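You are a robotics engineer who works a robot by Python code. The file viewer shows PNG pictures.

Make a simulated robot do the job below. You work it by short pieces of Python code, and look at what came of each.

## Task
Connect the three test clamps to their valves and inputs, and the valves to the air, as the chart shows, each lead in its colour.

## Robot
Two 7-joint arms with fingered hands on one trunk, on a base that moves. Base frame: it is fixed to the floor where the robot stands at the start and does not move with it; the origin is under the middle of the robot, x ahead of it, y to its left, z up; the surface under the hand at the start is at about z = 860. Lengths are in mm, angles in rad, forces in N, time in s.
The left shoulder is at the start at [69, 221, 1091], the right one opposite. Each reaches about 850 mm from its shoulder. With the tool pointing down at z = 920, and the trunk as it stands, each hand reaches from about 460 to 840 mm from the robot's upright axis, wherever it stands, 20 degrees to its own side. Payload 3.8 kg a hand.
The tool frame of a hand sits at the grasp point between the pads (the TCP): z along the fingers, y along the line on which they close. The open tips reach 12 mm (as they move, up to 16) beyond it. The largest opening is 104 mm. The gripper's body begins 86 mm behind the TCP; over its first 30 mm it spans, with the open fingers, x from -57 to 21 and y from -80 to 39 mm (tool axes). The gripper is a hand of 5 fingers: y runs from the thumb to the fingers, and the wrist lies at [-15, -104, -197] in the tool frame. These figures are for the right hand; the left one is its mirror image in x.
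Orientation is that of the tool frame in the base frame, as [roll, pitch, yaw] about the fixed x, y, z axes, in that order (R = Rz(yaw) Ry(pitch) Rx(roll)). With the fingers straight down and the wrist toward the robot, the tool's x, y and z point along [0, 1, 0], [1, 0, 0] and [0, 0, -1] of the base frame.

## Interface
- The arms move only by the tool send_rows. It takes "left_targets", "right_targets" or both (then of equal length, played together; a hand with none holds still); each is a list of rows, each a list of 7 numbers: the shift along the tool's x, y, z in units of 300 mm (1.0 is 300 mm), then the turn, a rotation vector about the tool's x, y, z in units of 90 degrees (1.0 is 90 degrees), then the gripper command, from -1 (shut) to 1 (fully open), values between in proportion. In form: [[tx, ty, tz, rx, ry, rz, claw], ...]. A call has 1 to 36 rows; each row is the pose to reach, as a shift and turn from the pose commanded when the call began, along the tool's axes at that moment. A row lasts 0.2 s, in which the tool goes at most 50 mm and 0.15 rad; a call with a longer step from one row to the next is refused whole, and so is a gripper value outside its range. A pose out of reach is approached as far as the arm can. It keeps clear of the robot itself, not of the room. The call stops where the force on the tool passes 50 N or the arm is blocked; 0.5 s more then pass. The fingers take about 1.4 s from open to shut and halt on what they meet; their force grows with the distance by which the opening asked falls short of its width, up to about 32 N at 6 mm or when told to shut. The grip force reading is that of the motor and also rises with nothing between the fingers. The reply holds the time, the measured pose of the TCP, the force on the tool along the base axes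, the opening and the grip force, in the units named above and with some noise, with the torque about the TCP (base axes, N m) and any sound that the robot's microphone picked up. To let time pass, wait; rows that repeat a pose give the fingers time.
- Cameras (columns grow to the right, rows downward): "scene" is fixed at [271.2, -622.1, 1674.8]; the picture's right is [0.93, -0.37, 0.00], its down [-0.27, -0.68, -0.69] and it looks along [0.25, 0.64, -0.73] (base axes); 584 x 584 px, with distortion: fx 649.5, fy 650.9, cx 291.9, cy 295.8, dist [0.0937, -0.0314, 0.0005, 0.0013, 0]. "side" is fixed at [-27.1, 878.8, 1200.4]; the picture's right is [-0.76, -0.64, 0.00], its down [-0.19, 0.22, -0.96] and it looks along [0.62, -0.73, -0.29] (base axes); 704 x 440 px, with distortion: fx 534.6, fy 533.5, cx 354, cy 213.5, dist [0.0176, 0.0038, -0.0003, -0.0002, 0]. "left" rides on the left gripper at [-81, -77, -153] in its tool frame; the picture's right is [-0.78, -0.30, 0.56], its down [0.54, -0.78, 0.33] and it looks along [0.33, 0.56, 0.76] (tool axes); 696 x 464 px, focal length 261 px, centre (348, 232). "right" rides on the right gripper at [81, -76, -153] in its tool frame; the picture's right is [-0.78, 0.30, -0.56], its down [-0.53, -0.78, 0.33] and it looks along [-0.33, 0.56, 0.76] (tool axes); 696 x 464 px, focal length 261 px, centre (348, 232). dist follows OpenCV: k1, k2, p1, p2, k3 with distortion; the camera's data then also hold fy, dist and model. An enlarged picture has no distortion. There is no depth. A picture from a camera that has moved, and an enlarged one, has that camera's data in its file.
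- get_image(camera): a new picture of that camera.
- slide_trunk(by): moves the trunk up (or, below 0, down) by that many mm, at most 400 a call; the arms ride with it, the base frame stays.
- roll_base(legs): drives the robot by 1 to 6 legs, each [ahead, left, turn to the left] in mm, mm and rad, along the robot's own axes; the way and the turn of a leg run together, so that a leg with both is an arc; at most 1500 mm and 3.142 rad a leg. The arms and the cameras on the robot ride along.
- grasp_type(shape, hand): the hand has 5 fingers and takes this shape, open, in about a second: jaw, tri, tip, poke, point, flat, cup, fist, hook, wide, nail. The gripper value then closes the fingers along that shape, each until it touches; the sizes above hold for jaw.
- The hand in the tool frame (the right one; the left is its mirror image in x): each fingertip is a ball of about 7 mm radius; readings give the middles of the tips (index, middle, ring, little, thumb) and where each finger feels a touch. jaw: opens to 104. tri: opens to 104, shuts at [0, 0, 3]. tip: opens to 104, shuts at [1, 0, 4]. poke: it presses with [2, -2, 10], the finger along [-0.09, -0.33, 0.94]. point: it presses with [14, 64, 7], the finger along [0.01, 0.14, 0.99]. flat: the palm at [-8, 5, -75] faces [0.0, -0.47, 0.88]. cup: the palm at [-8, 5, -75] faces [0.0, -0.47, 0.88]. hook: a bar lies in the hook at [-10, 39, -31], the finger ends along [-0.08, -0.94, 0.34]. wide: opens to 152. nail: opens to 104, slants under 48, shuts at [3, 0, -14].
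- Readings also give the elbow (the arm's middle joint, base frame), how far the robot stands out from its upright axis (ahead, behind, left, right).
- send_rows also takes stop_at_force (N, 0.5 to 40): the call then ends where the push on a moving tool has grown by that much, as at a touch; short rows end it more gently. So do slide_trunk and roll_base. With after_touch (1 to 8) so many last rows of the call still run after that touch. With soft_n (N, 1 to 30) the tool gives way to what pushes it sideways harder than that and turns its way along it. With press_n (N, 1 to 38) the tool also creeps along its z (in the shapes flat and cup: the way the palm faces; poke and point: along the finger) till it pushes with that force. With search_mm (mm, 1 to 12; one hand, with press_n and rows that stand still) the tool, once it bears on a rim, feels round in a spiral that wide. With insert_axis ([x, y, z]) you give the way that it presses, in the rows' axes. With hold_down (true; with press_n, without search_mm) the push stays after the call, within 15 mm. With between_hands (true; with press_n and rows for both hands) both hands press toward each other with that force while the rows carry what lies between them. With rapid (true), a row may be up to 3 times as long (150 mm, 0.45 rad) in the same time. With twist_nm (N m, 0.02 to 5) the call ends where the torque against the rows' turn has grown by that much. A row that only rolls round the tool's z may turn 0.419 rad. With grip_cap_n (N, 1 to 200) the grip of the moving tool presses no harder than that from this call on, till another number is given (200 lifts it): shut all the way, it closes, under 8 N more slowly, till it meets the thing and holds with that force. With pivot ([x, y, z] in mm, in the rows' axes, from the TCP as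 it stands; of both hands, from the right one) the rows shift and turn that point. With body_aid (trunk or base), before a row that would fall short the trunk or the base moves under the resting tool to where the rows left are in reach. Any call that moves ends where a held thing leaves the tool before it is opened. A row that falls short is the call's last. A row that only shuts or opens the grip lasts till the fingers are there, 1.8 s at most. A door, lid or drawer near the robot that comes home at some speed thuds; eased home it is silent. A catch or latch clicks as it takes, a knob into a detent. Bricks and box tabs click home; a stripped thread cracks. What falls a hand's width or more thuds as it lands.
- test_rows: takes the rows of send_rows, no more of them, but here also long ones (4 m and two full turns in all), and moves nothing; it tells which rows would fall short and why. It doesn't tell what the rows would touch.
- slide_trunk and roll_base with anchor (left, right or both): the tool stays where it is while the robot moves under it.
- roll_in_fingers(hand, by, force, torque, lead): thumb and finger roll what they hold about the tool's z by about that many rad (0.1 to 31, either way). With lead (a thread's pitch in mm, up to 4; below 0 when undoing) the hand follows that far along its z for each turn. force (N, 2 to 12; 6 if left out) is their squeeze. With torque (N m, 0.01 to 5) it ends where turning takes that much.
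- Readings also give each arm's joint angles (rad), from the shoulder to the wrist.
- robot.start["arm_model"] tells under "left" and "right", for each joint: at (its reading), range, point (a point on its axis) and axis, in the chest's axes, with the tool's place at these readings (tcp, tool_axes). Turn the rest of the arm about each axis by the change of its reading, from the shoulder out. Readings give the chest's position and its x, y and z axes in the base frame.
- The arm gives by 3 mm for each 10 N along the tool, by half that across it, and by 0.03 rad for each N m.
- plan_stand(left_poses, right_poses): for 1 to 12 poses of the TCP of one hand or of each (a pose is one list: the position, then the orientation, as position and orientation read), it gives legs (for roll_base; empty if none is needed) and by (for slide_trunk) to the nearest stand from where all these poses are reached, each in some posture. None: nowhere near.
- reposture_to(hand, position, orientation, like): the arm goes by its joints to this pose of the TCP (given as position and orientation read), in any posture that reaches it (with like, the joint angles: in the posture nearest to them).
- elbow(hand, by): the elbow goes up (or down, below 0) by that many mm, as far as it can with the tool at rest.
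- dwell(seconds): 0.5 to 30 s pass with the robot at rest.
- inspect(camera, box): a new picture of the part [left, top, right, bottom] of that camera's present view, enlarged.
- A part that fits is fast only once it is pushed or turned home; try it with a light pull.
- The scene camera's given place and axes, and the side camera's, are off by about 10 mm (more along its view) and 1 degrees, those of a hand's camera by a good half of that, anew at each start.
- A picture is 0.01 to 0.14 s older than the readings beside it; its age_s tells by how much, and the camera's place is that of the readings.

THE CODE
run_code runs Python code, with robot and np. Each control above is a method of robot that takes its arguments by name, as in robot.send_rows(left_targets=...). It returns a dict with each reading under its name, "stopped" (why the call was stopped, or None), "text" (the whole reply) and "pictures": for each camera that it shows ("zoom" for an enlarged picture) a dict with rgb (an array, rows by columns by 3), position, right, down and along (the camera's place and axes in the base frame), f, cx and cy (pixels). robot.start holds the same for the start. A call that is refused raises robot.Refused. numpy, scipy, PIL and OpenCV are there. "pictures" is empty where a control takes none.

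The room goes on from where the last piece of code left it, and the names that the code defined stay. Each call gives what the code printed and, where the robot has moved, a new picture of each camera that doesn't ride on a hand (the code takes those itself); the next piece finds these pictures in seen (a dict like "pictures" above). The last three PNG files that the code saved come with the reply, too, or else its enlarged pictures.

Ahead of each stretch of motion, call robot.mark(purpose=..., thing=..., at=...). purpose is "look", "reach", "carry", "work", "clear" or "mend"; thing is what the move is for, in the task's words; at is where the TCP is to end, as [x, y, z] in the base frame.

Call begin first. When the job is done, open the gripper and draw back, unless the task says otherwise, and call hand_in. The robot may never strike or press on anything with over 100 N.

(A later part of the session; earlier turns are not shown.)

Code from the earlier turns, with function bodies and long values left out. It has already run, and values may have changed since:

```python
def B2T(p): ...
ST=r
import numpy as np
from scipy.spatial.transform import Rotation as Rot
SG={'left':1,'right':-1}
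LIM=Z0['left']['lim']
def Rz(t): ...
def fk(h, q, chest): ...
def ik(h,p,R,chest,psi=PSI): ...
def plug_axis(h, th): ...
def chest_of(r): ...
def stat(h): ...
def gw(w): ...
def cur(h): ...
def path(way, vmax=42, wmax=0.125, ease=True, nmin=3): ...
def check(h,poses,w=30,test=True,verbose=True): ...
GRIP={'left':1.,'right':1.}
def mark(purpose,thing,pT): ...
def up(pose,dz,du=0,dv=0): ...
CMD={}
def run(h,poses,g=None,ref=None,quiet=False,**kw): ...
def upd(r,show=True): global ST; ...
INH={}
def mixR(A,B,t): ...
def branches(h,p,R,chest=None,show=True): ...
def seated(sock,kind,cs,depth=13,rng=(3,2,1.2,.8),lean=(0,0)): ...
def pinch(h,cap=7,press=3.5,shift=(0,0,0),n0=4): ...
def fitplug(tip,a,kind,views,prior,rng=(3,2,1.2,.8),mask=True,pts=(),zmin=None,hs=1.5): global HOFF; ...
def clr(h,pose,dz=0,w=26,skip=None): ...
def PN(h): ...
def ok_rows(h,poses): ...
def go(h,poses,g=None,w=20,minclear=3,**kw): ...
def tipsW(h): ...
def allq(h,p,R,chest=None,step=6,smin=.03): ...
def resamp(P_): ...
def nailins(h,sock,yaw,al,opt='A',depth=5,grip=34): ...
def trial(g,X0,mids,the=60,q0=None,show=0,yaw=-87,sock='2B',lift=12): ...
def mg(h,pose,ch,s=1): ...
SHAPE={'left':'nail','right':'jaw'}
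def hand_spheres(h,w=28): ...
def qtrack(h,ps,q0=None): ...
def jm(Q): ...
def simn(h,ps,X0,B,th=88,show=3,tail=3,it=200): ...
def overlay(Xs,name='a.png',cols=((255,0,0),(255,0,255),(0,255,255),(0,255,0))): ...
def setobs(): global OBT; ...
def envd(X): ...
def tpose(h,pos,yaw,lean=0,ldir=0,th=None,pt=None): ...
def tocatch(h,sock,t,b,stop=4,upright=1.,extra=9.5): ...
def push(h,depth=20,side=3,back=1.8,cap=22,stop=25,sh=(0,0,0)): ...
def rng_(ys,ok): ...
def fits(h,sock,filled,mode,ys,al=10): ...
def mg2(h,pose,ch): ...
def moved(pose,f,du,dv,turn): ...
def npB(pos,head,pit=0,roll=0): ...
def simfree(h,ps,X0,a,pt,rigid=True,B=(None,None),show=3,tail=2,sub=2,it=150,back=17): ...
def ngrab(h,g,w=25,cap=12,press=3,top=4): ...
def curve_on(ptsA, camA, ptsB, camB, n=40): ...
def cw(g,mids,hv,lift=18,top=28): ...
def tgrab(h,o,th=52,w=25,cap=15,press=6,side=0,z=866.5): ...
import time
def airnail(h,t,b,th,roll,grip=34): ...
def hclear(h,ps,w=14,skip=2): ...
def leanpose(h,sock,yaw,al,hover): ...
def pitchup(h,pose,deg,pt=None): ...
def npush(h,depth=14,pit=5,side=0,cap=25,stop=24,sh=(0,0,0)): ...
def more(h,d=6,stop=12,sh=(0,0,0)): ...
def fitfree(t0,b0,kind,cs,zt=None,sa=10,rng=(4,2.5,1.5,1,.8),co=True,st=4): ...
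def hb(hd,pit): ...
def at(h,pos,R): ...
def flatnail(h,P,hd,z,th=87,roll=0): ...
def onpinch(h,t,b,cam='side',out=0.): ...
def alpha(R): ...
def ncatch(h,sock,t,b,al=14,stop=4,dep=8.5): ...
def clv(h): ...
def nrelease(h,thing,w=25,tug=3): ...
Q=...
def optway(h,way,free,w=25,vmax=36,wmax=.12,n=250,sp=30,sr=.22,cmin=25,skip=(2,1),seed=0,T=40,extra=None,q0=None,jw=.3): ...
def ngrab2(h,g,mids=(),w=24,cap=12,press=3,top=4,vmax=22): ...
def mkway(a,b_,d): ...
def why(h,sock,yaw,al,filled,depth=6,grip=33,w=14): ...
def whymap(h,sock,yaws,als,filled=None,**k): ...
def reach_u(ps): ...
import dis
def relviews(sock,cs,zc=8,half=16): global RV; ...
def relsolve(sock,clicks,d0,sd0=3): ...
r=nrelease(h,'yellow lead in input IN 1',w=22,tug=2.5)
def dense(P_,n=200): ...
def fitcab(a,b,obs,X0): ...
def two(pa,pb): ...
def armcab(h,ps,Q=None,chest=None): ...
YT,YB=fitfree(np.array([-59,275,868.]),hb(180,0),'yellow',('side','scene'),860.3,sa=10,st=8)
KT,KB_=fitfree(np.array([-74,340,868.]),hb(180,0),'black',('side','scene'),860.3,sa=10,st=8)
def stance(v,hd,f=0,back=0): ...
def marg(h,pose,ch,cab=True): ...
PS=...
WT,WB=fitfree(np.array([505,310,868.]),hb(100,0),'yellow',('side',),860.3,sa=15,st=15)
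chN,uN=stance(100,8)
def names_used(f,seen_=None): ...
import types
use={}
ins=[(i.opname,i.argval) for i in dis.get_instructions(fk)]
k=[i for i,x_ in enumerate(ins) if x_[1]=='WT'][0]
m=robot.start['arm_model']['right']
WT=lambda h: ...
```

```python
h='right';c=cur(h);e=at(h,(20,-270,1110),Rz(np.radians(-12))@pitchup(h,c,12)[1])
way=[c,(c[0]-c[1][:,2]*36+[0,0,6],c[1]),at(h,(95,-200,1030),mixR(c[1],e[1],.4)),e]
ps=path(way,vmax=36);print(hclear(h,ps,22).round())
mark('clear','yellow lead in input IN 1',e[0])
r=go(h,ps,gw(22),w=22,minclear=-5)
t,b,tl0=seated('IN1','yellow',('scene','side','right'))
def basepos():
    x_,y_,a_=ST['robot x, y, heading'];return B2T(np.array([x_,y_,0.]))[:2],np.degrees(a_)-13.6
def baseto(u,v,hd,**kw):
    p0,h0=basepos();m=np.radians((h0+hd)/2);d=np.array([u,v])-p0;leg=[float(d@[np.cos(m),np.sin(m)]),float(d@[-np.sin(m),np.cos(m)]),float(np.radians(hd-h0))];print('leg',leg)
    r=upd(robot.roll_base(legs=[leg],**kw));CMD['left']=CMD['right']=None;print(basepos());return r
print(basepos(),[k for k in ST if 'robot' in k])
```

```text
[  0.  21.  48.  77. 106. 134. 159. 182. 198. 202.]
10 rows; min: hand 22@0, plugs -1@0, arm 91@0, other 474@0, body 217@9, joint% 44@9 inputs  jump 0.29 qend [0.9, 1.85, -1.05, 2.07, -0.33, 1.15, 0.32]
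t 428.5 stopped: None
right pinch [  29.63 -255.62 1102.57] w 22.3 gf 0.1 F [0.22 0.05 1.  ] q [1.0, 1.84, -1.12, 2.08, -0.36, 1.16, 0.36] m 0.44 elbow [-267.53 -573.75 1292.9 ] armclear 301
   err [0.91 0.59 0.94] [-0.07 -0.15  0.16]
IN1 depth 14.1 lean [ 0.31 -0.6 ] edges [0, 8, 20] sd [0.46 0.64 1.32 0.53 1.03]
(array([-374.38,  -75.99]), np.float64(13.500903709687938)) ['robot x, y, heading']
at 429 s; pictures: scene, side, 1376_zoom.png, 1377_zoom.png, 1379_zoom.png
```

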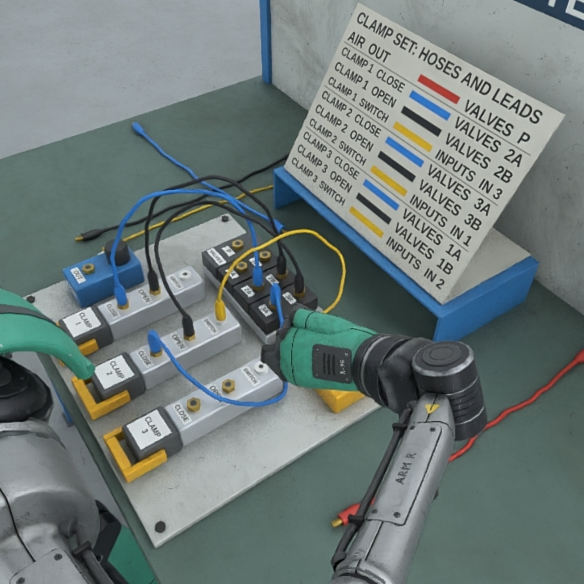

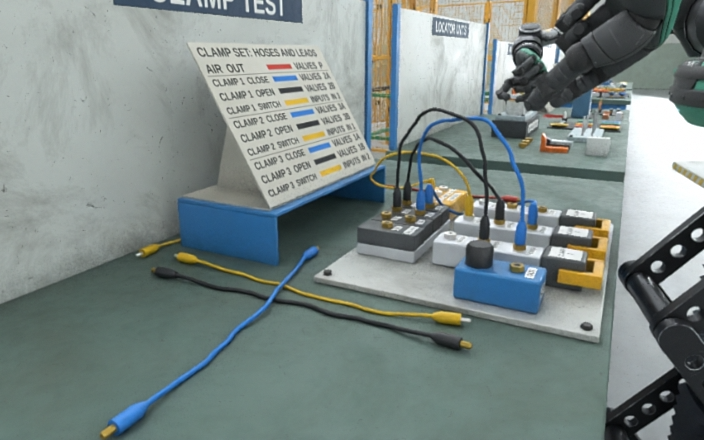

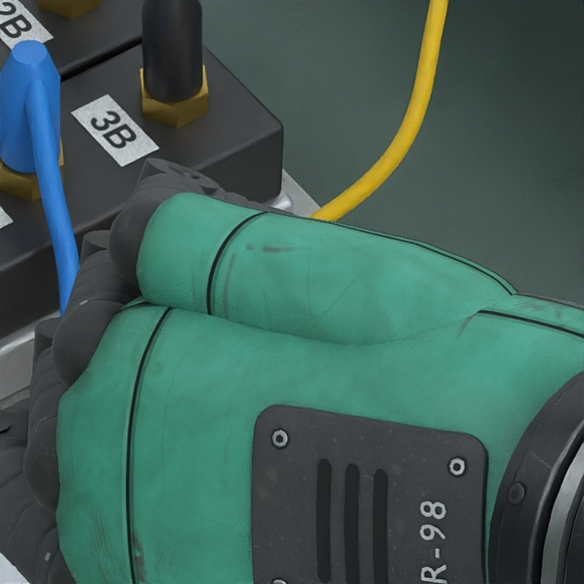

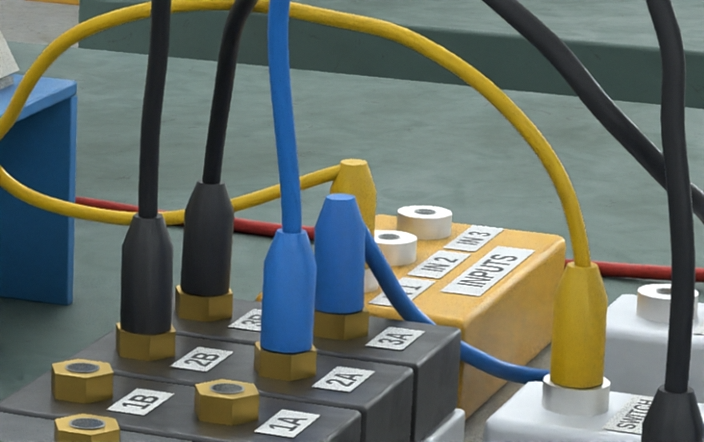

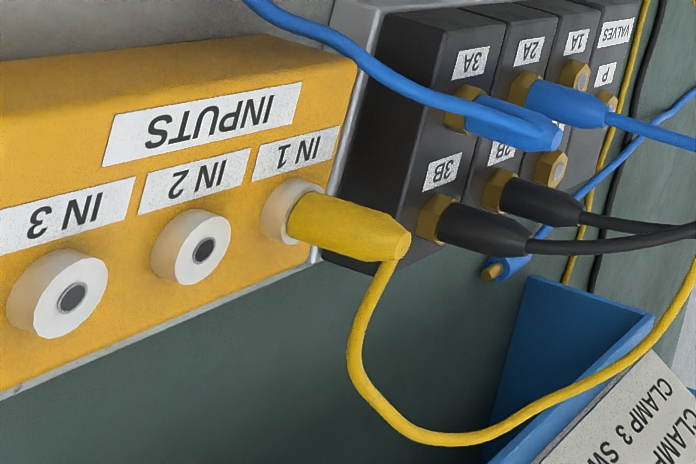

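```python
mark('reach','yellow lead for clamp 3 SWITCH',np.array([-20,295,868.]))
r=baseto(-368,100,8);stat('left');stat('right')
h='left';SHAPE[h]='nail'
P0=YT-YB*32
for dv,hd in((0,-172),(8,-175),(14,180)):
    g=flatnail(h,P0+[0,dv,0],hd,868.3,84,0);clr(h,g,w=22)
    Hs=hand_spheres(h,22);X=Hs[:,:3]@g[1].T+g[0];seg=KT-np.outer(np.arange(13,90,3),KB_);seg[12:,2]=863.3;rr=np.r_[[7.5]*9,6,5,4,[3]*14];d=(np.linalg.norm(X[:,None]-seg[None],axis=2)-rr).min(1)-Hs[:,3];print('  to black',d.min().round(1),d.argmin())
SHAPE[h]='tip'
```

```text
leg [39.09272399975141, 171.70694026675326, -0.09600888156922481]
t 430.7 stopped: None
(array([-368.33,   96.71]), np.float64(8.057804655945118))
left pinch [ -81.2   551.61 1161.07] w 29.2 gf 0.0 F [-0.78  1.01 -0.8 ] q [2.03, 1.86, -1.71, 1.76, -0.66, 1.62, 0.81] m 0.39 elbow [-464.37  596.57 1227.9 ] armclear 365
right pinch [  18.01 -120.62 1100.98] w 22.3 gf 0.1 F [ 0.34 -0.29 -0.3 ] q [1.0, 1.83, -1.12, 2.07, -0.36, 1.16, 0.36] m 0.44 elbow [-309.73 -409.34 1291.  ] armclear 277
clear env -8 panel [ -3.  38. -16.] | nuts 73 [ -4.  40. -56.] | plugs 129 [ -3.  45. -36.]
  to black -2.3 10
clear env -0 panel [ -3.  38. -16.] | nuts 76 [ -4.  40. -56.] | plugs 137 [ -3.  45. -36.]
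  to black -9.1 10
clear env 2 table [ -3.  38. -16.] | nuts 76 [ -4.  40. -56.] | plugs 142 [ -3.  45. -36.]
  to black -8.8 10
at 431 s; pictures: scene, side
```

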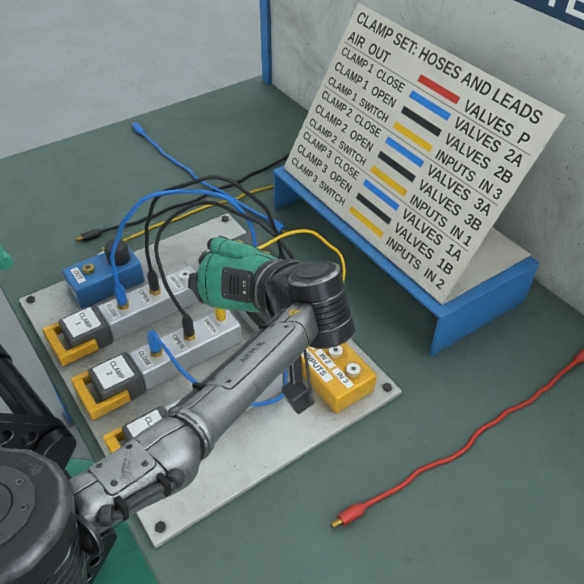

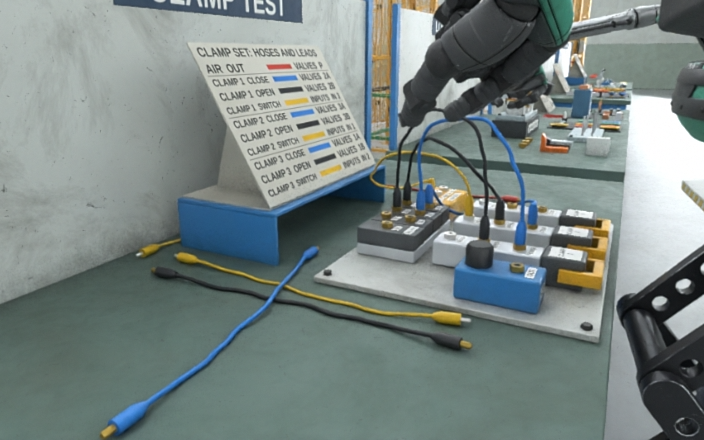

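```python
h='left'
upd(robot.grasp_type(shape='nail',hand=h));SHAPE[h]='nail';GRIP[h]=1.;CMD[h]=None
for ro in(7,-7):clr(h,flatnail(h,P0,-172,873.8,84,ro),w=22)
s1=flatnail(h,P0,-172,873.8,84,7);c=cur(h);pre=up(s1,30)
way=[c,at(h,(-45,380,1010),mixR(c[1],s1[1],.7)),pre]
ps=optway(h,way,[1],w=22,n=60,skip=(0,1),jw=.4)
gs=np.interp(np.arange(len(ps)),[0,6],[.6,gw(22)])
r=go(h,ps,gs,w=22)
YT2,YB2=fitfree(YT,YB,'yellow',('side','left'),860.3,sa=5,st=3,co=False,rng=(2.5,1.5,1,.8));print(HOFF)
```

```text
t 431.6 stopped: None
clear env 2 panel [ -3.  38. -16.] | nuts 74 [ -3.  45. -36.] | plugs 130 [ -3.  45. -36.]
clear env -8 panel [ -3.  38. -16.] | nuts 71 [ -4.  40. -56.] | plugs 126 [ -4.  40. -56.]
opt: 60 tries J 4.2 rows 14 jm 0.41 clear 25 jump 0.32 qend [1.22, 1.08, -1.63, 1.83, -1.07, 0.85, 1.98] [[-1.2, 0.9, -1.5, -0.8, 0.3, -0.4]] (True, 'every row is in reach')
14 rows; min: hand 18@13, plugs 129@13, arm 149@13, other 375@13, body 201@13, joint% 41@0 air  jump 0.32 qend [1.22, 1.08, -1.63, 1.83, -1.07, 0.85, 1.98]
t 437.4 stopped: None
left pinch [-19.86 280.91 883.75] w 22.2 gf 0.1 F [ 0.39 -0.92  0.1 ] q [1.66, 1.0, -2.17, 1.83, -0.74, 0.68, 1.78] m 0.40 elbow [-227.85  574.52 1243.6 ] armclear 147
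   err [ 1.48 -0.86 -1.92] [-0.18 -0.25 -0.17]
tip [-53.49 279.28 869.98] pinch [-20.07 285.34 868.45] heading -169.7 pitch -2.6 [38, 38] [0.26 0.87 0.45 0.22 0.42]
[array([-0.86,  1.45,  1.1 ])]
at 437 s; pictures: scene, side, m.png
```

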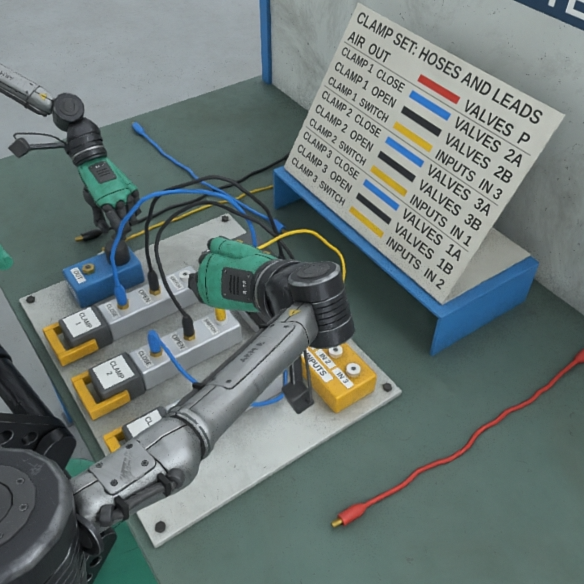

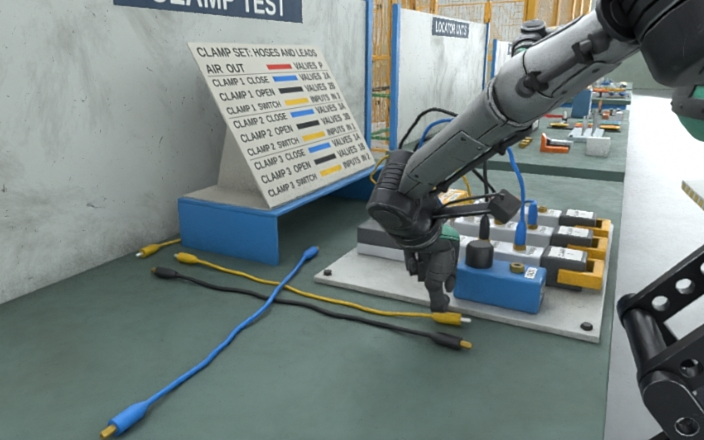

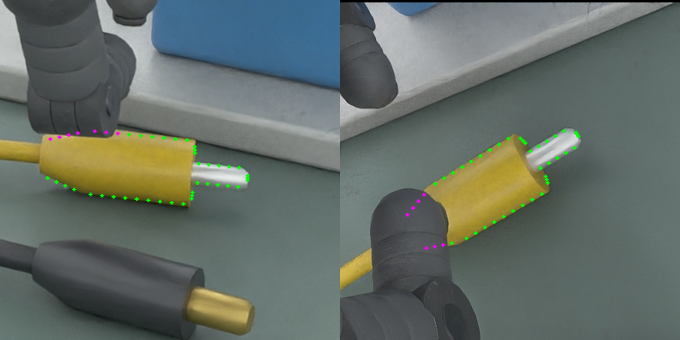

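```python
P0=YT-YB*31.5
s1=flatnail(h,P0+[0,-.5,0],-172,873.8,84,7);s2=flatnail(h,P0+[0,10,0],-174,873,84,6);s3=flatnail(h,P0+[0,17,0],-176,871,84,2)
c=cur(h);ps=path([c,s1],vmax=11,nmin=3)+path([s1,s2,s3],vmax=7,nmin=2)
r=run(h,ps,gw(22),ref=c,stop_at_force=7)
YT2,YB2=fitfree(YT+[0,13,0],YB,'yellow',('side','left'),860.3,sa=12,st=6);I,T=tipsW(h);print((I+T)/2,I,T)
```

```text
t 440.1 stopped: None
left pinch [-21.9  302.36 855.12] w 22.2 gf 0.0 F [-0.07 -0.7  -0.5 ] q [1.65, 0.94, -2.21, 1.76, -0.8, 0.72, 1.78] m 0.36 elbow [-213.61  564.56 1240.7 ] armclear 131
   err [0.26 2.11 2.42] [0.35 0.27 0.26]
tip [-55.73 296.49 870.18] pinch [-21.79 297.47 868.47] heading -178.4 pitch -2.9 [32, 43] [0.28 1.01 0.5  0.18 0.51]
[-22.62 302.89 873.8 ] [-21.89 283.95 874.51] [-23.34 321.82 873.09]
at 440 s; pictures: scene, side, m.png
```

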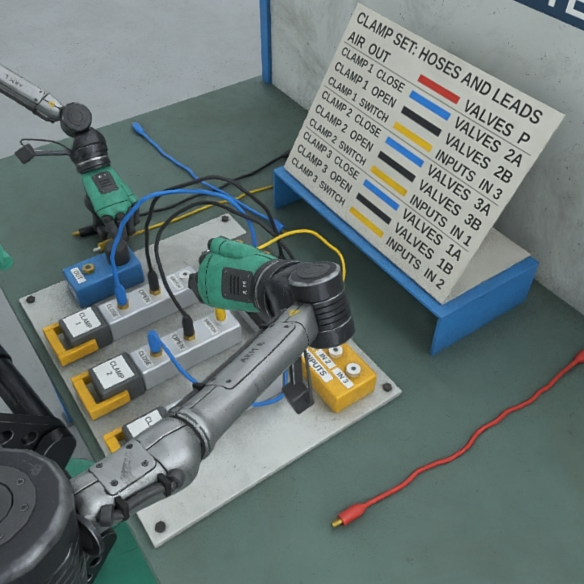

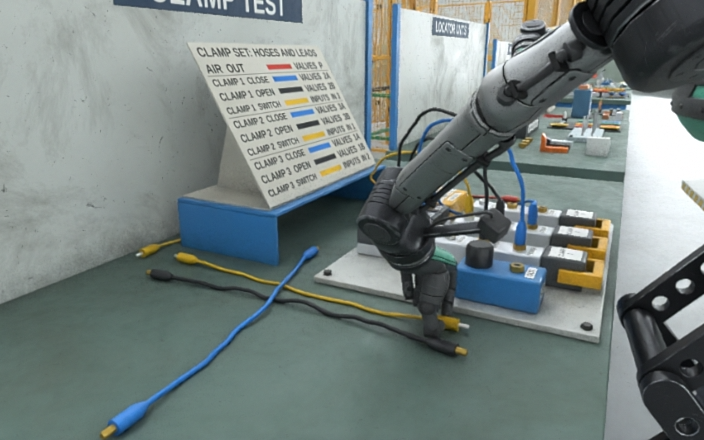

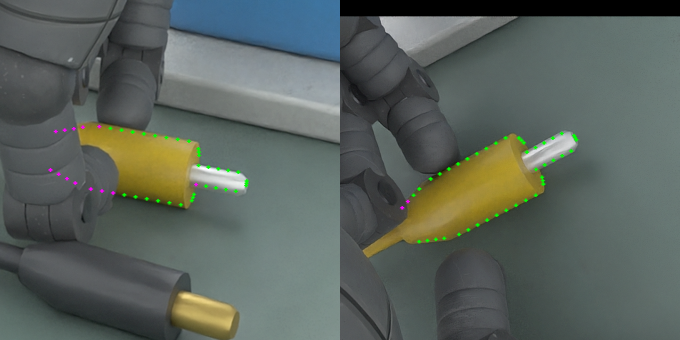

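```python
CMD[h]=None
r=pinch(h,cap=12,press=3,shift=(0,-3.5,0),n0=3);print(ST['left_fingertips'][0],ST['left_fingertips'][4],[x_.round(1) for x_ in tipsW(h)])
ok=9<ST['left_width']<14 and ST['left_grip_force']>8;print(ok)
if ok:
    c=cur(h);e=flatnail(h,np.array([-150,378,0]),158,869.3,84,0)
    ps=path([c,up(c,16,-6),at(h,(-100,330,900),mixR(c[1],e[1],.55)),up(e,14),e],vmax=20)
    mark('carry','yellow lead for clamp 3 SWITCH',e[0])
    r=go(h,ps,-1,w=14,ref=c,minclear=0)
    print([x_.round(1) for x_ in tipsW(h)])
```

```text
t 443.0 stopped: None
  > left_mean force: [0.02, 0.21, 1.55]
  > left_touch: [[-3.7, 7.6, -13.8], -, -, -, [-2.6, -7.8, -14.4]]
  > right_mean force: [-0.02, -0.1, -0.08]
left pinch [-22.53 296.84 850.22] w 11.3 gf 12.4 F [-0.85  0.31  3.1 ] q [1.63, 0.92, -2.21, 1.74, -0.8, 0.7, 1.78] m 0.36 elbow [-212.39  564.06 1238.7 ] armclear 126
   err [-0.62 -2.01 -4.9 ] [-0.12  0.05 -0.1 ]
[-3.3, 11.9, -13.2] [-3.1, -12.9, -16.3] [array([-23.1, 285.4, 867.8]), array([-24.4, 310.3, 870.1])]
True
12 rows; min: hand 3@11, plugs 143@1, arm 130@0, other 391@1, body 147@9, joint% 29@8 table  jump 0.09 qend [1.59, 1.28, -2.18, 1.99, -1.1, 1.05, 1.47]
t 445.9 stopped: None
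  > left_touch: [[-2.1, 7.2, -12.9], -, -, -, [-3.6, -8.2, -13.9]]
left pinch [-149.83  378.88  851.22] w 11.3 gf 11.9 F [ 0.92 -0.43  3.6 ] q [1.58, 1.29, -2.16, 1.99, -1.11, 1.05, 1.47] m 0.40 elbow [-309.68  605.73 1232.3 ] armclear 130
   err [0.09 1.45 0.25] [-0.01 -0.1   0.02]
[array([-156. ,  368.6,  869.6]), array([-145.9,  391.2,  871.5])]
at 446 s; pictures: scene, side
```

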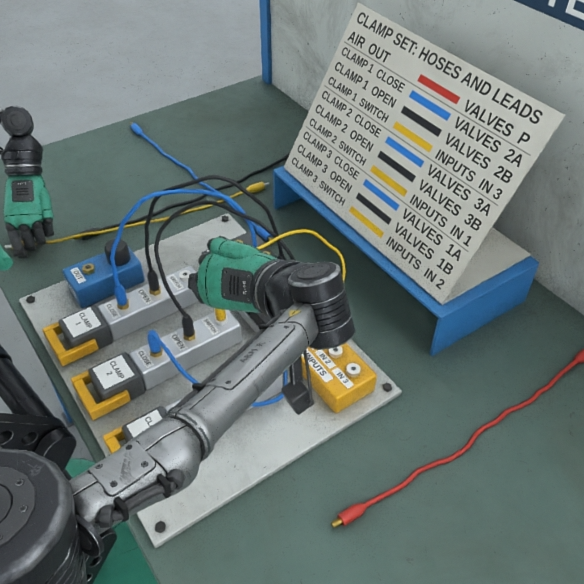

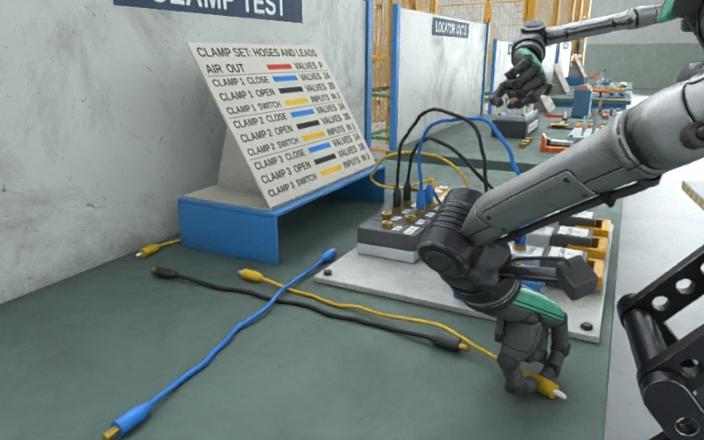

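```python
c=cur(h);mark('clear','yellow lead for clamp 3 SWITCH',np.array([-60,590,1190.]))
r=run(h,[up(c,.5)]*2,g=gw(25),ref=c);CMD[h]=None;c=cur(h)
Rp=Rot.from_rotvec(np.radians([0,-35,0])).as_matrix()@c[1]
e=at(h,(-30,590,1200),Rp);branches(h,*e)
ps=optway(h,[c,up(c,30),at(h,(-110,470,1050),mixR(c[1],Rp,.4)),e],[2,3],w=25,n=80,skip=(2,0),jw=.4,sp=15,sr=.2)
r=go(h,ps,gw(25),w=25,minclear=0,ref=c)
YT,YB=fitfree(np.array([-181,390,868.]),hb(160,0),'yellow',('side','scene'),860.3,sa=12,st=8)
```

```text
t 448.0 stopped: None
left pinch [-149.61  378.93  850.92] w 25.3 gf 0.0 F [-0.2   0.46  0.2 ] q [1.58, 1.29, -2.16, 1.99, -1.11, 1.05, 1.47] m 0.40 elbow [-309.68  605.73 1232.3 ] armclear 130
   err [ 0.22  0.05 -0.8 ] [-0.   -0.    0.11]
   q6+1 0.37 [-0.03, 1.71, 0.34, 1.55, -0.85, 1.64, 1.04] elbow [-385.19  609.38 1300.73]
   q6-1 0.37 [-0.03, 1.71, 0.34, 1.55, 2.29, -1.64, -2.11] elbow [-385.19  609.38 1300.73]
opt: 80 tries J 4.1 rows 14 jm 0.40 clear 74 jump 0.42 qend [0.57, 1.56, -0.17, 1.63, -1.04, 1.52, 1.31] [[0.5, -0.2, -0.7, -0.1, 0.3, -0.1], [1.5, 0.1, -0.5, -0.2, -0.3, 1.3]] (True, 'every row is in reach')
14 rows; min: hand 13@0, plugs 224@0, arm 140@0, other 454@1, body 144@1, joint% 40@2 table  jump 0.42 qend [0.57, 1.56, -0.17, 1.63, -1.04, 1.52, 1.31]
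t 451.2 stopped: None
left pinch [   3.73  593.81 1177.2 ] w 25.3 gf 0.0 F [ 0.24 -0.27 -0.7 ] q [1.97, 1.58, -1.58, 1.64, -1.02, 1.51, 1.3] m 0.50 elbow [-389.61  611.46 1262.2 ] armclear 359
   err [ 0.49  0.72 -0.58] [-0.3  -0.09  0.02]
tip [-181.11  389.87  869.34] pinch [-150.69  374.72  868.34] heading 153.5 pitch -1.7 [45, 45] [0.11 0.13 0.09 0.21 0.19]
at 451 s; pictures: scene, side, m.png
```

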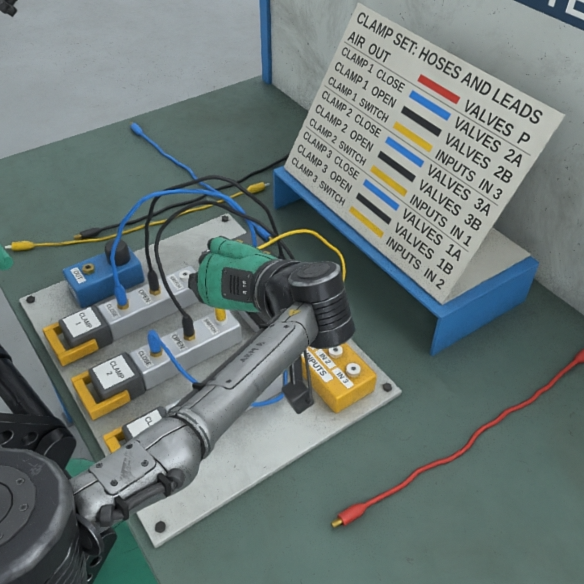

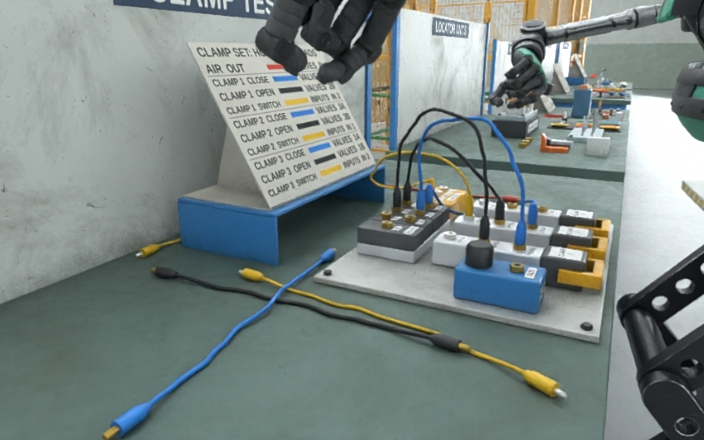

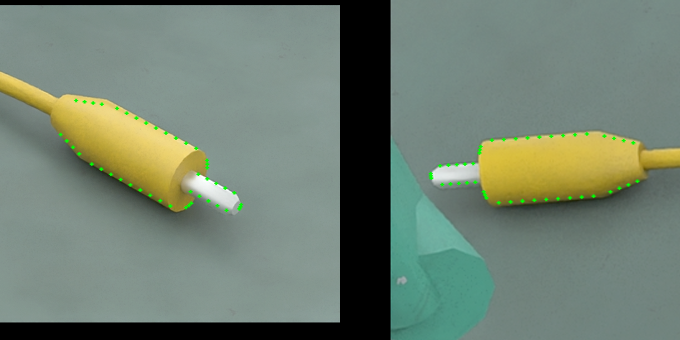

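```python
h='right'
def ex2(ps,bmin=45,amin=25):
    Q=qtrack(h,ps);o=check(h,ps,20,test=False,verbose=False)
    return max(0,amin-armcab(h,ps,Q).min())*.3+max(0,bmin-np.nanmin(o[:,4]))*.2+max(0,60-np.nanmin(o[:,3]))*.2+max(0,30-np.nanmin(o[:,2]))*.3
g=flatnail(h,YT-YB*31.5,153.5,868.6,70,-1.5);clr(h,g,w=23);c=cur(h);pre=(g[0]-g[1][:,2]*32,g[1])
way=[c,at(h,(-80,60,1190),mixR(c[1],g[1],.35)),at(h,(-150,280,1050),mixR(c[1],g[1],.8)),pre]
t0=time.time();ps=optway(h,way,[1,2],w=23,n=250,skip=(0,1),jw=.35,extra=ex2,sp=35,sr=.25,T=80);print(time.time()-t0)
check(h,ps,23);print(armcab(h,ps).round(),hclear(h,ps,23).round())
```

```text
clear env 1 table [  3. -30. -15.] | nuts 62 [ -15.  -80. -166.] | plugs 124 [ -15. -104. -197.]
Traceback (most recent call last):
  File "code243", line 19, in optway
    y=x+rng.normal(size=x.shape)*s*(rng.random(x.shape)<.5);J2,o2=cost(y)
                                                                  ~~~~^^^
  File "code243", line 15, in cost
    if extra:J+=extra(ps)
                ~~~~~^^^^
  File "code289", line 5, in ex2
    return max(0,amin-armcab(h,ps,Q).min())*.3+max(0,bmin-np.nanmin(o[:,4]))*.2+max(0,60-np.nanmin(o[:,3]))*.2+max(0,30-np.nanmin(o[:,2]))*.3
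                      ~~~~~~^^^^^^^^
  File "code273", line 22, in armcab
    E_=fk(h,q,chest)['E'];Wp=p+R@[15*SG[h],-104,-197];X=E_+np.outer(np.linspace(0,1,14),Wp-E_);o.append((OBT.query(X)[0]-np.linspace(55,32,14)).min())
                                                                                                         ~~~~~~~~~^^^
ValueError: 'x' must be finite, check for nan or inf values
at 451 s; pictures: none, as the robot has not moved
```

```python
def armcab(h,ps,Q=None,chest=None):
    Q=qtrack(h,ps) if Q is None else Q;chest=chest or chest_of(ST);o=[]
    for q,(p,R) in zip(Q,ps):
        if not np.isfinite(q).all():o.append(-99);continue
        E_=fk(h,q,chest)['E'];Wp=p+R@WT(h);X=E_+np.outer(np.linspace(0,1,14),Wp-E_);o.append((OBT.query(X)[0]-np.linspace(55,32,14)).min())
    return np.array(o)
def optway(h,way,free,w=25,vmax=36,wmax=.12,n=250,sp=30,sr=.22,cmin=25,skip=(2,1),seed=0,T=60,extra=None,q0=None,jw=.3,amin=25,bmin=45,wl=.25):
    rng=np.random.default_rng(seed);pt=PN(h);sp=np.broadcast_to(sp,(len(free),3));sr=np.broadcast_to(sr,(len(free),3))
    def mk(x):
        W_=list(way)
        for k,i in enumerate(free):
            p,R=way[i];R2=Rot.from_rotvec(x[k,3:]*sr[k]).as_matrix()@R;W_[i]=(p+R@pt+x[k,:3]*sp[k]-R2@pt,R2)
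        return W_
    def cost(x):
        W_=mk(x)
        try:ps=path(W_,vmax=vmax,wmax=wmax)
        except Exception:return 1e9,None
        Q=qtrack(h,ps,q0)
        if not np.isfinite(Q).all():return 1e3+np.isnan(Q[:,0]).sum()+(x**2).sum(),None
        d=hclear(h,ps,w)[skip[0]:len(ps)-skip[1]];m=np.minimum(Q-LIM[:,0],LIM[:,1]-Q).min(1);jp=np.abs(np.diff(Q,axis=0)).max()
        ref=min(jw,m[0],m[-1]);J=np.maximum(0,ref-m).max()*60+np.maximum(0,jw-m[-1])*10+np.maximum(0,cmin-d).max()*.5+len(ps)*wl+(x**2).sum()*.12+max(0,jp-.5)*1.5
        ac=armcab(h,ps,Q).min();o=check(h,ps,w,test=False,verbose=False);J+=max(0,amin-ac)*.3+max(0,bmin-np.nanmin(o[:,4]))*.2+max(0,60-np.nanmin(o[:,3]))*.2+max(0,30-np.nanmin(o[:,2]))*.3
        if extra:J+=extra(ps)
        return J,(ps,m.min(),d.min(),jp,Q[-1],ac,np.nanmin(o[:,4]))
    x=np.zeros((len(free),6));J,o=cost(x);t0=time.time();s=1.
    for i in range(n):
        y=x+rng.normal(size=x.shape)*s*(rng.random(x.shape)<max(.25,.6-.08*len(free)));J2,o2=cost(y)
        if J2<J:x,J,o=y,J2,o2
        s=1.1*(1-.75*max(i/n,(time.time()-t0)/T))
        if time.time()-t0>T:break
    globals()['LASTWAY']=mk(x)
    print('opt: %d tries J %.1f rows %d jm %.2f clear %.0f jump %.2f armcab %.0f body %.0f'%(i+1,J,len(o[0]),o[1],o[2],o[3],o[5],o[6]),'qend',o[4].round(2).tolist(),x.round(1).tolist(),ok_rows(h,o[0]));return o[0]
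ps=optway(h,way,[1,2],w=23,n=300,skip=(0,1),jw=.35,sp=35,sr=.25)
print(armcab(h,ps).round(),hclear(h,ps,23).round())
```

```text
opt: 276 tries J 16.3 rows 29 jm 0.07 clear 33 jump 0.24 armcab 54 body 41 qend [1.92, -0.32, -2.36, 1.73, 0.19, -0.28, 2.48] [[1.6, -2.1, 0.7, 1.8, -1.0, 2.4], [1.9, 1.7, -3.1, -1.6, 2.5, 0.2]] (True, 'every row is in reach')
[314. 323. 328. 321. 302. 276. 261. 244. 226. 206. 186. 165. 144. 124. 106.  92.  82.  74.  67.  61.  59.  57.  54.  57.  62.  71.  77.  79.  79.] [154. 161. 154. 151. 141. 123. 111.  95.  77.  60.  44.  35.  36.  46.  59.  58.  60.  66.  65.  60.  63.  72.  63.  54.  48.  42.  37.  33.  31.]
at 451 s; pictures: scene, side
```

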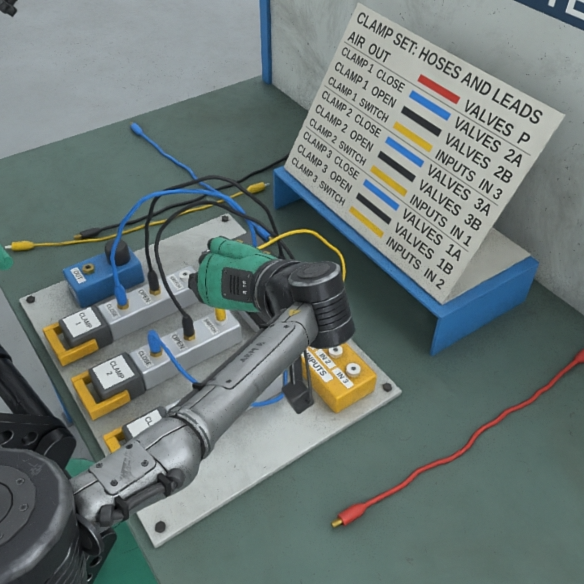

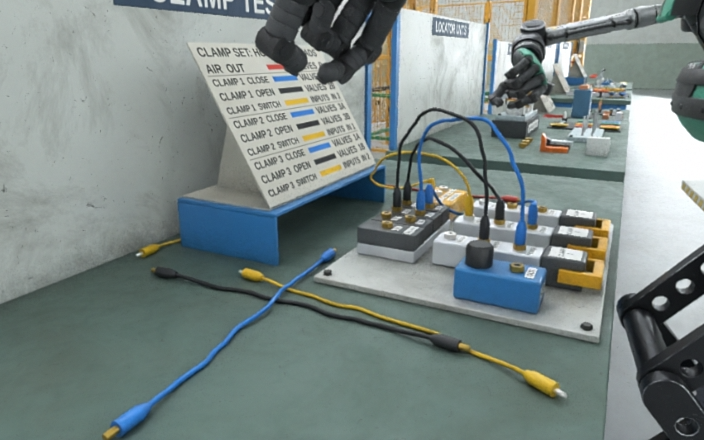

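```python
for th in(70,78):
    g=flatnail(h,YT-YB*31.5,150,868.6,th,-1.5);print(th);allq(h,*g,step=5)
g=flatnail(h,YT-YB*31.5,150,868.6,75,-1.5);pre=(g[0]-g[1][:,2]*32,g[1])
W0=LASTWAY;way=[c,W0[1],at(h,(-110,330,990),mixR(W0[2][1],g[1],.4)),pre,g]
ps=optway(h,way,[1,2],w=23,n=400,skip=(0,3),jw=.35,sp=25,sr=.18,T=70,seed=2);print(qtrack(h,ps)[::4].round(2));print([ (p+R@PN(h)).round().tolist() for p,R in LASTWAY])
```

```text
70
    0.08 [1.72, -0.28, -2.31, 1.68, -2.78, 0.41, -0.95] [ -58.   20. 1261.]
    0.28 [1.5, -0.11, -2.14, 1.68, -2.58, 0.52, -1.45] [ -44.  -22. 1203.]
    0.34 [1.26, 0.01, -1.93, 1.68, -2.52, 0.66, -1.81] [ -53.  -57. 1139.]
    0.32 [0.99, 0.08, -1.7, 1.68, -2.54, 0.8, -2.12] [ -85.  -79. 1077.]
    0.25 [0.72, 0.08, -1.46, 1.68, -2.61, 0.93, -2.39] [-134.  -87. 1025.]
    0.05 [0.45, 0.02, -1.23, 1.68, -2.72, 1.04, -2.65] [-197.  -79.  988.]
    0.05 [1.8, -0.36, -2.37, 1.68, 0.23, -0.38, 2.44] [ -70.   38. 1280.]
    0.23 [1.59, -0.17, -2.21, 1.68, 0.5, -0.47, 1.87] [ -47.   -6. 1227.]
    0.37 [1.36, -0.03, -2.02, 1.68, 0.61, -0.6, 1.46] [ -47.  -44. 1165.]
    0.46 [1.1, 0.06, -1.8, 1.68, 0.61, -0.74, 1.14] [ -69.  -72. 1101.]
    0.46 [0.83, 0.09, -1.56, 1.68, 0.56, -0.88, 0.86] [-113.  -85. 1044.]
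    0.1 [0.56, 0.05, -1.32, 1.68, 0.47, -1.0, 0.59] [-171.  -84. 1000.]
78
    0.03 [1.79, -0.37, -2.31, 1.69, -2.63, 0.52, -1.05] [ -72.   42. 1277.]
    0.2 [1.56, -0.2, -2.16, 1.69, -2.56, 0.65, -1.44] [ -50.    1. 1220.]
    0.3 [1.32, -0.07, -1.98, 1.69, -2.57, 0.78, -1.75] [ -52.  -35. 1156.]
    0.24 [1.06, 0.02, -1.77, 1.69, -2.63, 0.91, -2.03] [ -78.  -60. 1092.]
    0.14 [0.78, 0.04, -1.54, 1.69, -2.72, 1.02, -2.3] [-124.  -73. 1036.]
    0.03 [1.79, -0.37, -2.31, 1.69, 0.51, -0.52, 2.09] [ -72.   42. 1277.]
    0.2 [1.56, -0.2, -2.16, 1.69, 0.58, -0.65, 1.7] [ -50.    1. 1220.]
    0.34 [1.32, -0.07, -1.98, 1.69, 0.58, -0.78, 1.39] [ -52.  -35. 1156.]
    0.42 [1.06, 0.02, -1.77, 1.69, 0.51, -0.91, 1.11] [ -78.  -60. 1092.]
    0.41 [0.78, 0.04, -1.54, 1.69, 0.42, -1.02, 0.84] [-124.  -73. 1036.]
    0.05 [0.51, 0.0, -1.32, 1.69, 0.3, -1.11, 0.58] [-184.  -71.  995.]
opt: 319 tries J 11.7 rows 28 jm 0.22 clear 39 jump 1.18 armcab 36 body 63 qend [1.56, -0.18, -2.17, 1.69, 0.57, -0.59, 1.73] [[1.9, 0.1, 0.1, -0.0, 1.3, -1.5], [-1.0, 0.9, -0.4, 1.9, -0.1, 2.1]] (True, 'every row is in reach')
[[ 1.04  1.8  -1.14  2.06 -0.36  1.18  0.41]
 [ 1.24  1.53 -1.12  2.01 -0.21  1.14  0.91]
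 [ 1.44  1.23 -1.29  2.11 -0.48  0.83  1.53]
 [ 1.68  0.86 -1.66  2.12 -0.77  0.55  2.1 ]
 [ 1.78  0.37 -1.92  1.92 -0.77  0.36  2.46]
 [ 1.72  0.   -2.07  1.62 -0.6   0.35  2.67]
 [ 1.79 -0.15 -2.19  1.77  0.68 -0.38  1.74]]
[[8.0, -133.0, 1109.0], [24.0, -10.0, 1216.0], [-135.0, 354.0, 979.0], [-146.0, 371.0, 899.0], [-153.0, 376.0, 869.0]]
at 451 s; pictures: scene, side
```

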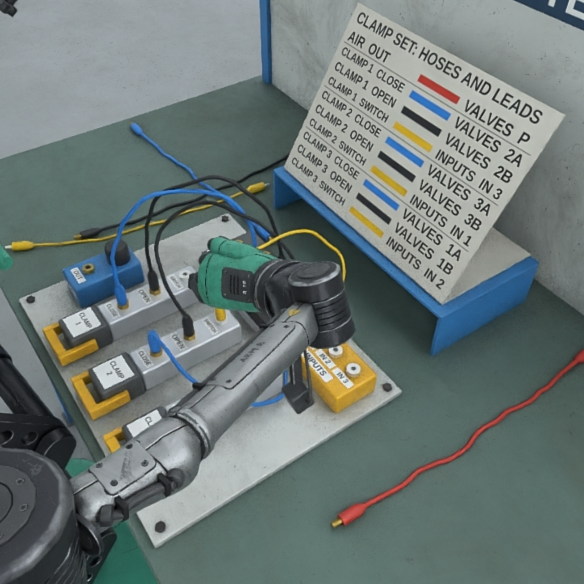

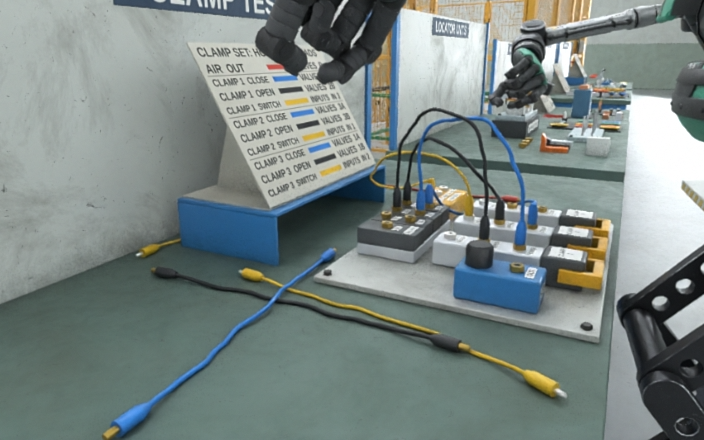

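```python
ps=path(LASTWAY[:-1],vmax=36,wmax=.12);print(armcab(h,ps).min(),hclear(h,ps,23).min())
mark('reach','yellow lead for clamp 3 SWITCH',g[0])
r=go(h,ps,gw(23),w=23)
YT2,YB2=fitfree(YT,YB,'yellow',('side','right'),860.3,sa=5,st=3,co=False,rng=(2.5,1.5,1,.8));print(HOFF,armcab(h,[cur(h)],[np.array(ST['right_joint angles'])]))
```

```text
39.0593999251075 32.21315568917532
27 rows; min: hand 32@26, plugs 140@23, arm 88@23, other 183@26, body 23@24, joint% 0@24 table  jump 0.26 qend [1.94, -0.36, -2.32, 1.76, 0.44, -0.41, 2.29]
t 457.2 stopped: None
right pinch [-147.54  373.18  882.13] w 22.3 gf 0.0 F [-0.15  0.65  0.3 ] q [2.01, -0.4, -2.34, 1.77, 0.37, -0.4, 2.42] m -0.00 elbow [ -87.56   46.36 1327.  ] armclear 94
   err [0.37 0.06 0.76] [-0.07 -0.07  0.2 ]
tip [-181.15  389.58  869.08] pinch [-150.62  374.62  868.38] heading 153.9 pitch -1.2 [45, 41] [0.16 0.68 0.43 0.19 0.23]
[array([-0.45,  0.13,  2.47])] [103.98]
at 457 s; pictures: scene, side, m.png
```

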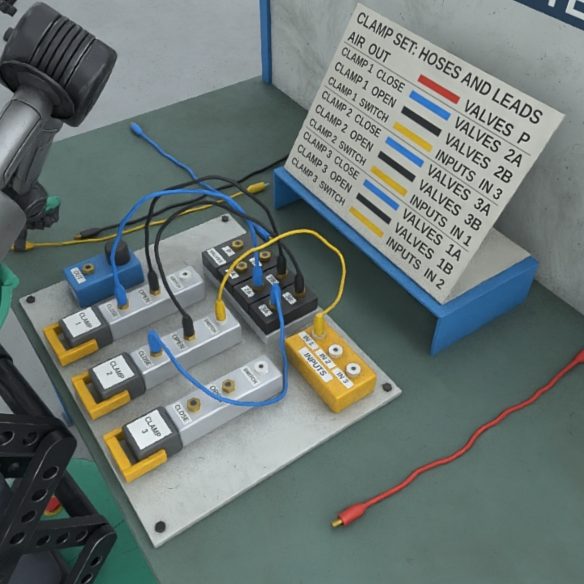

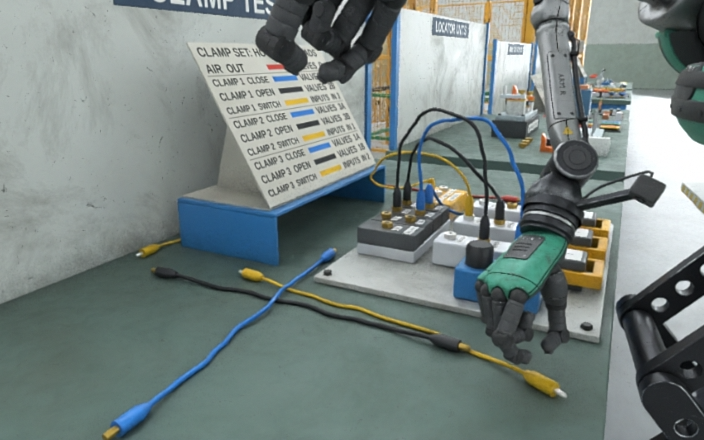

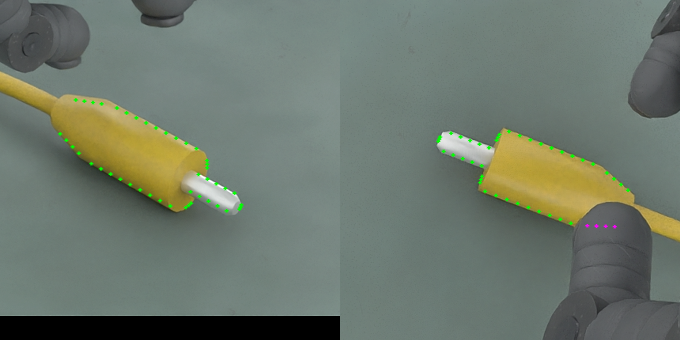

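```python
g=flatnail(h,YT-YB*31.5,152,868.6,75,-1.5);c=cur(h);print(ok_rows(h,path([c,g],vmax=10)))
INH[h]=(np.array([33.,-1.5,-6.]),plug_axis(h,np.radians(76)))
hv=leanpose(h,'C3S',46,16,12);print(hclear(h,[hv,up(hv,-18)]));clr(h,hv,-18,14,'C3S')
def lev(pos,yaw,al):return at(h,pos,nailins(h,'C3S',yaw,al)[1])
way=[g,up(g,25,-4),at(h,(-165,385,1120),mixR(g[1],lev((0,0,0),70,30)[1],.45)),lev((-160,350,1390),80,20),lev((-150,90,1450),90,25),lev((-135,-200,1445),75,25),lev((-100,-440,1350),55,25),lev((-40,-330,1180),48,22),lev((20,-175,1020),46,17),hv]
for w_ in way[2:]:print((w_[0]+w_[1]@PN(h)).round(),mg2(h,w_,chest_of(ST)))
```

```text
(True, 'every row is in reach')
[37.7  20.43]
clear env 26 cl2 [  3.  34. -16.] | nuts 16 [  4.  38. -56.] | plugs 74 [  3. -38. -17.]
[-165.  385. 1120.] 0.40/0.40
[-160.  350. 1390.] 0.69/0.62
[-150.   90. 1450.] 0.58/0.46
[-135. -200. 1445.] 0.08/0.00
[-100. -440. 1350.]  -  / -  
[ -40. -330. 1180.] 0.13/0.13
[  20. -175. 1020.] 0.58/0.30
[  33. -132.  964.] 0.70/0.24
at 457 s; pictures: scene, side
```

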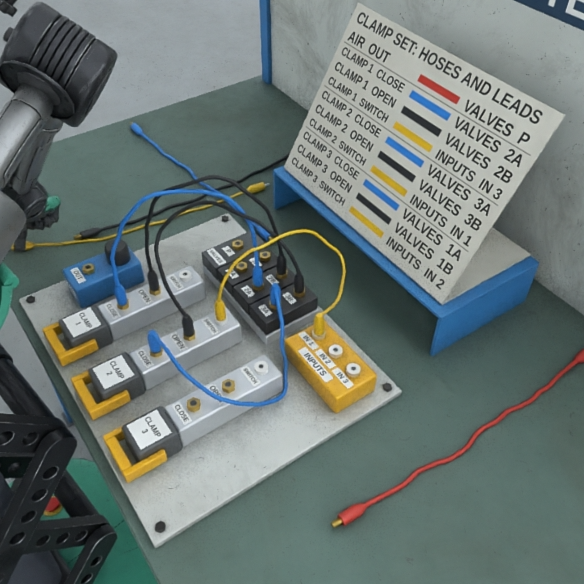

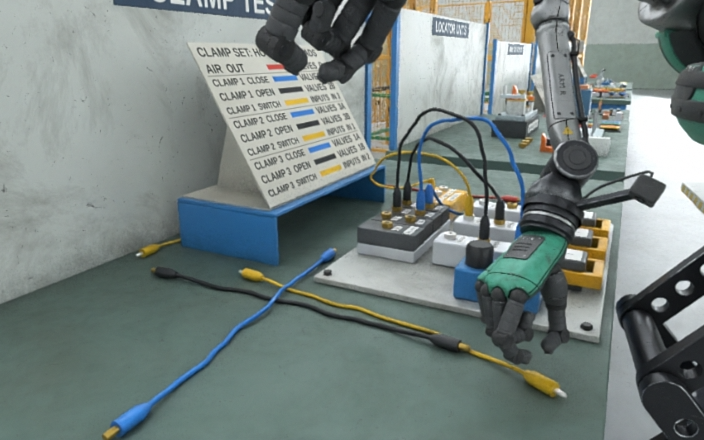

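```python
def hor(pos,psi,beta,phi):return at(h,pos,nailins(h,'C3S',psi,beta)[1]@Rz(np.radians(phi)))
print(np.degrees(Rot.from_matrix(hor((0,0,0),152,90,180)[1].T@g[1]).magnitude()))
way=[g,up(g,25,-4),hor((-160,385,1120),125,50,172),hor((-150,350,1390),100,15,165),hor((-140,90,1445),75,10,160),hor((-125,-200,1440),20,15,150),hor((-110,-440,1335),-30,25,120),hor((-45,-330,1170),0,25,65),hor((20,-175,1020),36,18,15),hv]
for w_ in way[2:]:print((w_[0]+w_[1]@PN(h)).round(),(w_[0]+w_[1]@WT(h)).round(),mg2(h,w_,chest_of(ST)))
ps=path(way,vmax=30,wmax=.12);Q=qtrack(h,path([c,g])+ps)[3:];print(len(ps));print(Q[::6].round(2))
```

```text
<string>:101: RuntimeWarning: invalid value encountered in divide
numpy/linalg/_linalg.py:2431: RuntimeWarning: invalid value encountered in det
  r = _umath_linalg.det(a, signature=signature)
Traceback (most recent call last):
  File "code294", line 3, in <module>
    print(np.degrees(Rot.from_matrix(hor((0,0,0),152,90,180)[1].T@g[1]).magnitude()))
                     ~~~~~~~~~~~~~~~^^^^^^^^^^^^^^^^^^^^^^^^^^^^^^^^^^^
numpy.linalg.LinAlgError: SVD did not converge
at 457 s; pictures: none, as the robot has not moved
```

```python
def horR(h,psi,beta,phi):
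    zt=hb(psi,beta);dn=hb(psi,beta+90);xt=dn*-SG[h];return np.stack([xt,np.cross(zt,xt),zt],1)@Rz(np.radians(phi*-SG[h]))
def hor(pos,psi,beta,phi):return at(h,pos,horR(h,psi,beta,phi))
print(np.degrees(Rot.from_matrix(horR(h,152,90,180).T@g[1]).magnitude()),np.degrees(Rot.from_matrix(horR(h,46,16,0).T@hv[1]).magnitude()))
way=[g,up(g,25,-4),hor((-160,385,1120),125,50,172),hor((-150,350,1390),100,15,165),hor((-140,90,1445),75,10,160),hor((-125,-200,1440),20,15,150),hor((-110,-440,1335),-30,25,120),hor((-45,-330,1170),0,25,65),hor((20,-175,1020),36,18,15),hv]
for w_ in way[2:]:print((w_[0]+w_[1]@PN(h)).round(),(w_[0]+w_[1]@WT(h)).round(),mg2(h,w_,chest_of(ST)))
ps=path(way,vmax=30,wmax=.12);Q=qtrack(h,path([c,g])+ps)[3:];print(len(ps));print(Q[::6].round(2))
```

```text
15.074386690752522 3.658934252187236e-15
[-160.  385. 1120.] [-161.  211. 1240.] 0.42/0.42
[-150.  350. 1390.] [-212.  148. 1395.] -1.05/-1.05
[-140.   90. 1445.] [-278.  -69. 1426.]  -  / -  
[-125. -200. 1440.] [-335. -190. 1423.]  -  / -  
[-110. -440. 1335.] [-271. -304. 1323.]  -  / -  
[ -45. -330. 1170.] [-247. -390. 1168.] 0.15/0.15
[  20. -175. 1020.] [ -62. -364. 1067.] 0.56/0.50
[  33. -132.  964.] [ -11. -327. 1031.] 0.70/0.24
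73
[[ 1.74 -0.28 -2.26  1.71  0.53 -0.48  1.96]
 [ 1.84  0.03 -1.89  2.02  0.7  -0.65  2.02]
 [ 1.88  0.21 -1.54  2.19  0.73 -0.84  2.27]
 [ 1.95  0.26 -1.25  2.26  0.61 -1.1   2.65]
 [ 2.06  0.75 -0.94  2.61  0.97 -1.34  2.64]
 [ 1.91  1.52 -0.31  2.75  1.59 -1.31  2.33]
 [ 2.21  2.21 -0.52  2.73  1.71 -1.27  1.82]
 [ 2.5   2.43 -1.    2.64  1.26 -1.35  1.24]
 [ 2.64  2.84 -1.47  2.65  0.73 -0.93  0.7 ]
 [ 2.6   3.1  -1.68  2.48  1.88 -0.69 -0.89]
 [ 2.3   2.85 -2.02  2.25  2.53 -0.89 -2.  ]
 [ 2.28  2.38 -2.38  2.02  2.63 -1.11 -2.7 ]
 [ 2.8   2.4  -2.81  1.82  2.14 -1.41 -2.91]]
at 457 s; pictures: none, as the robot has not moved
```

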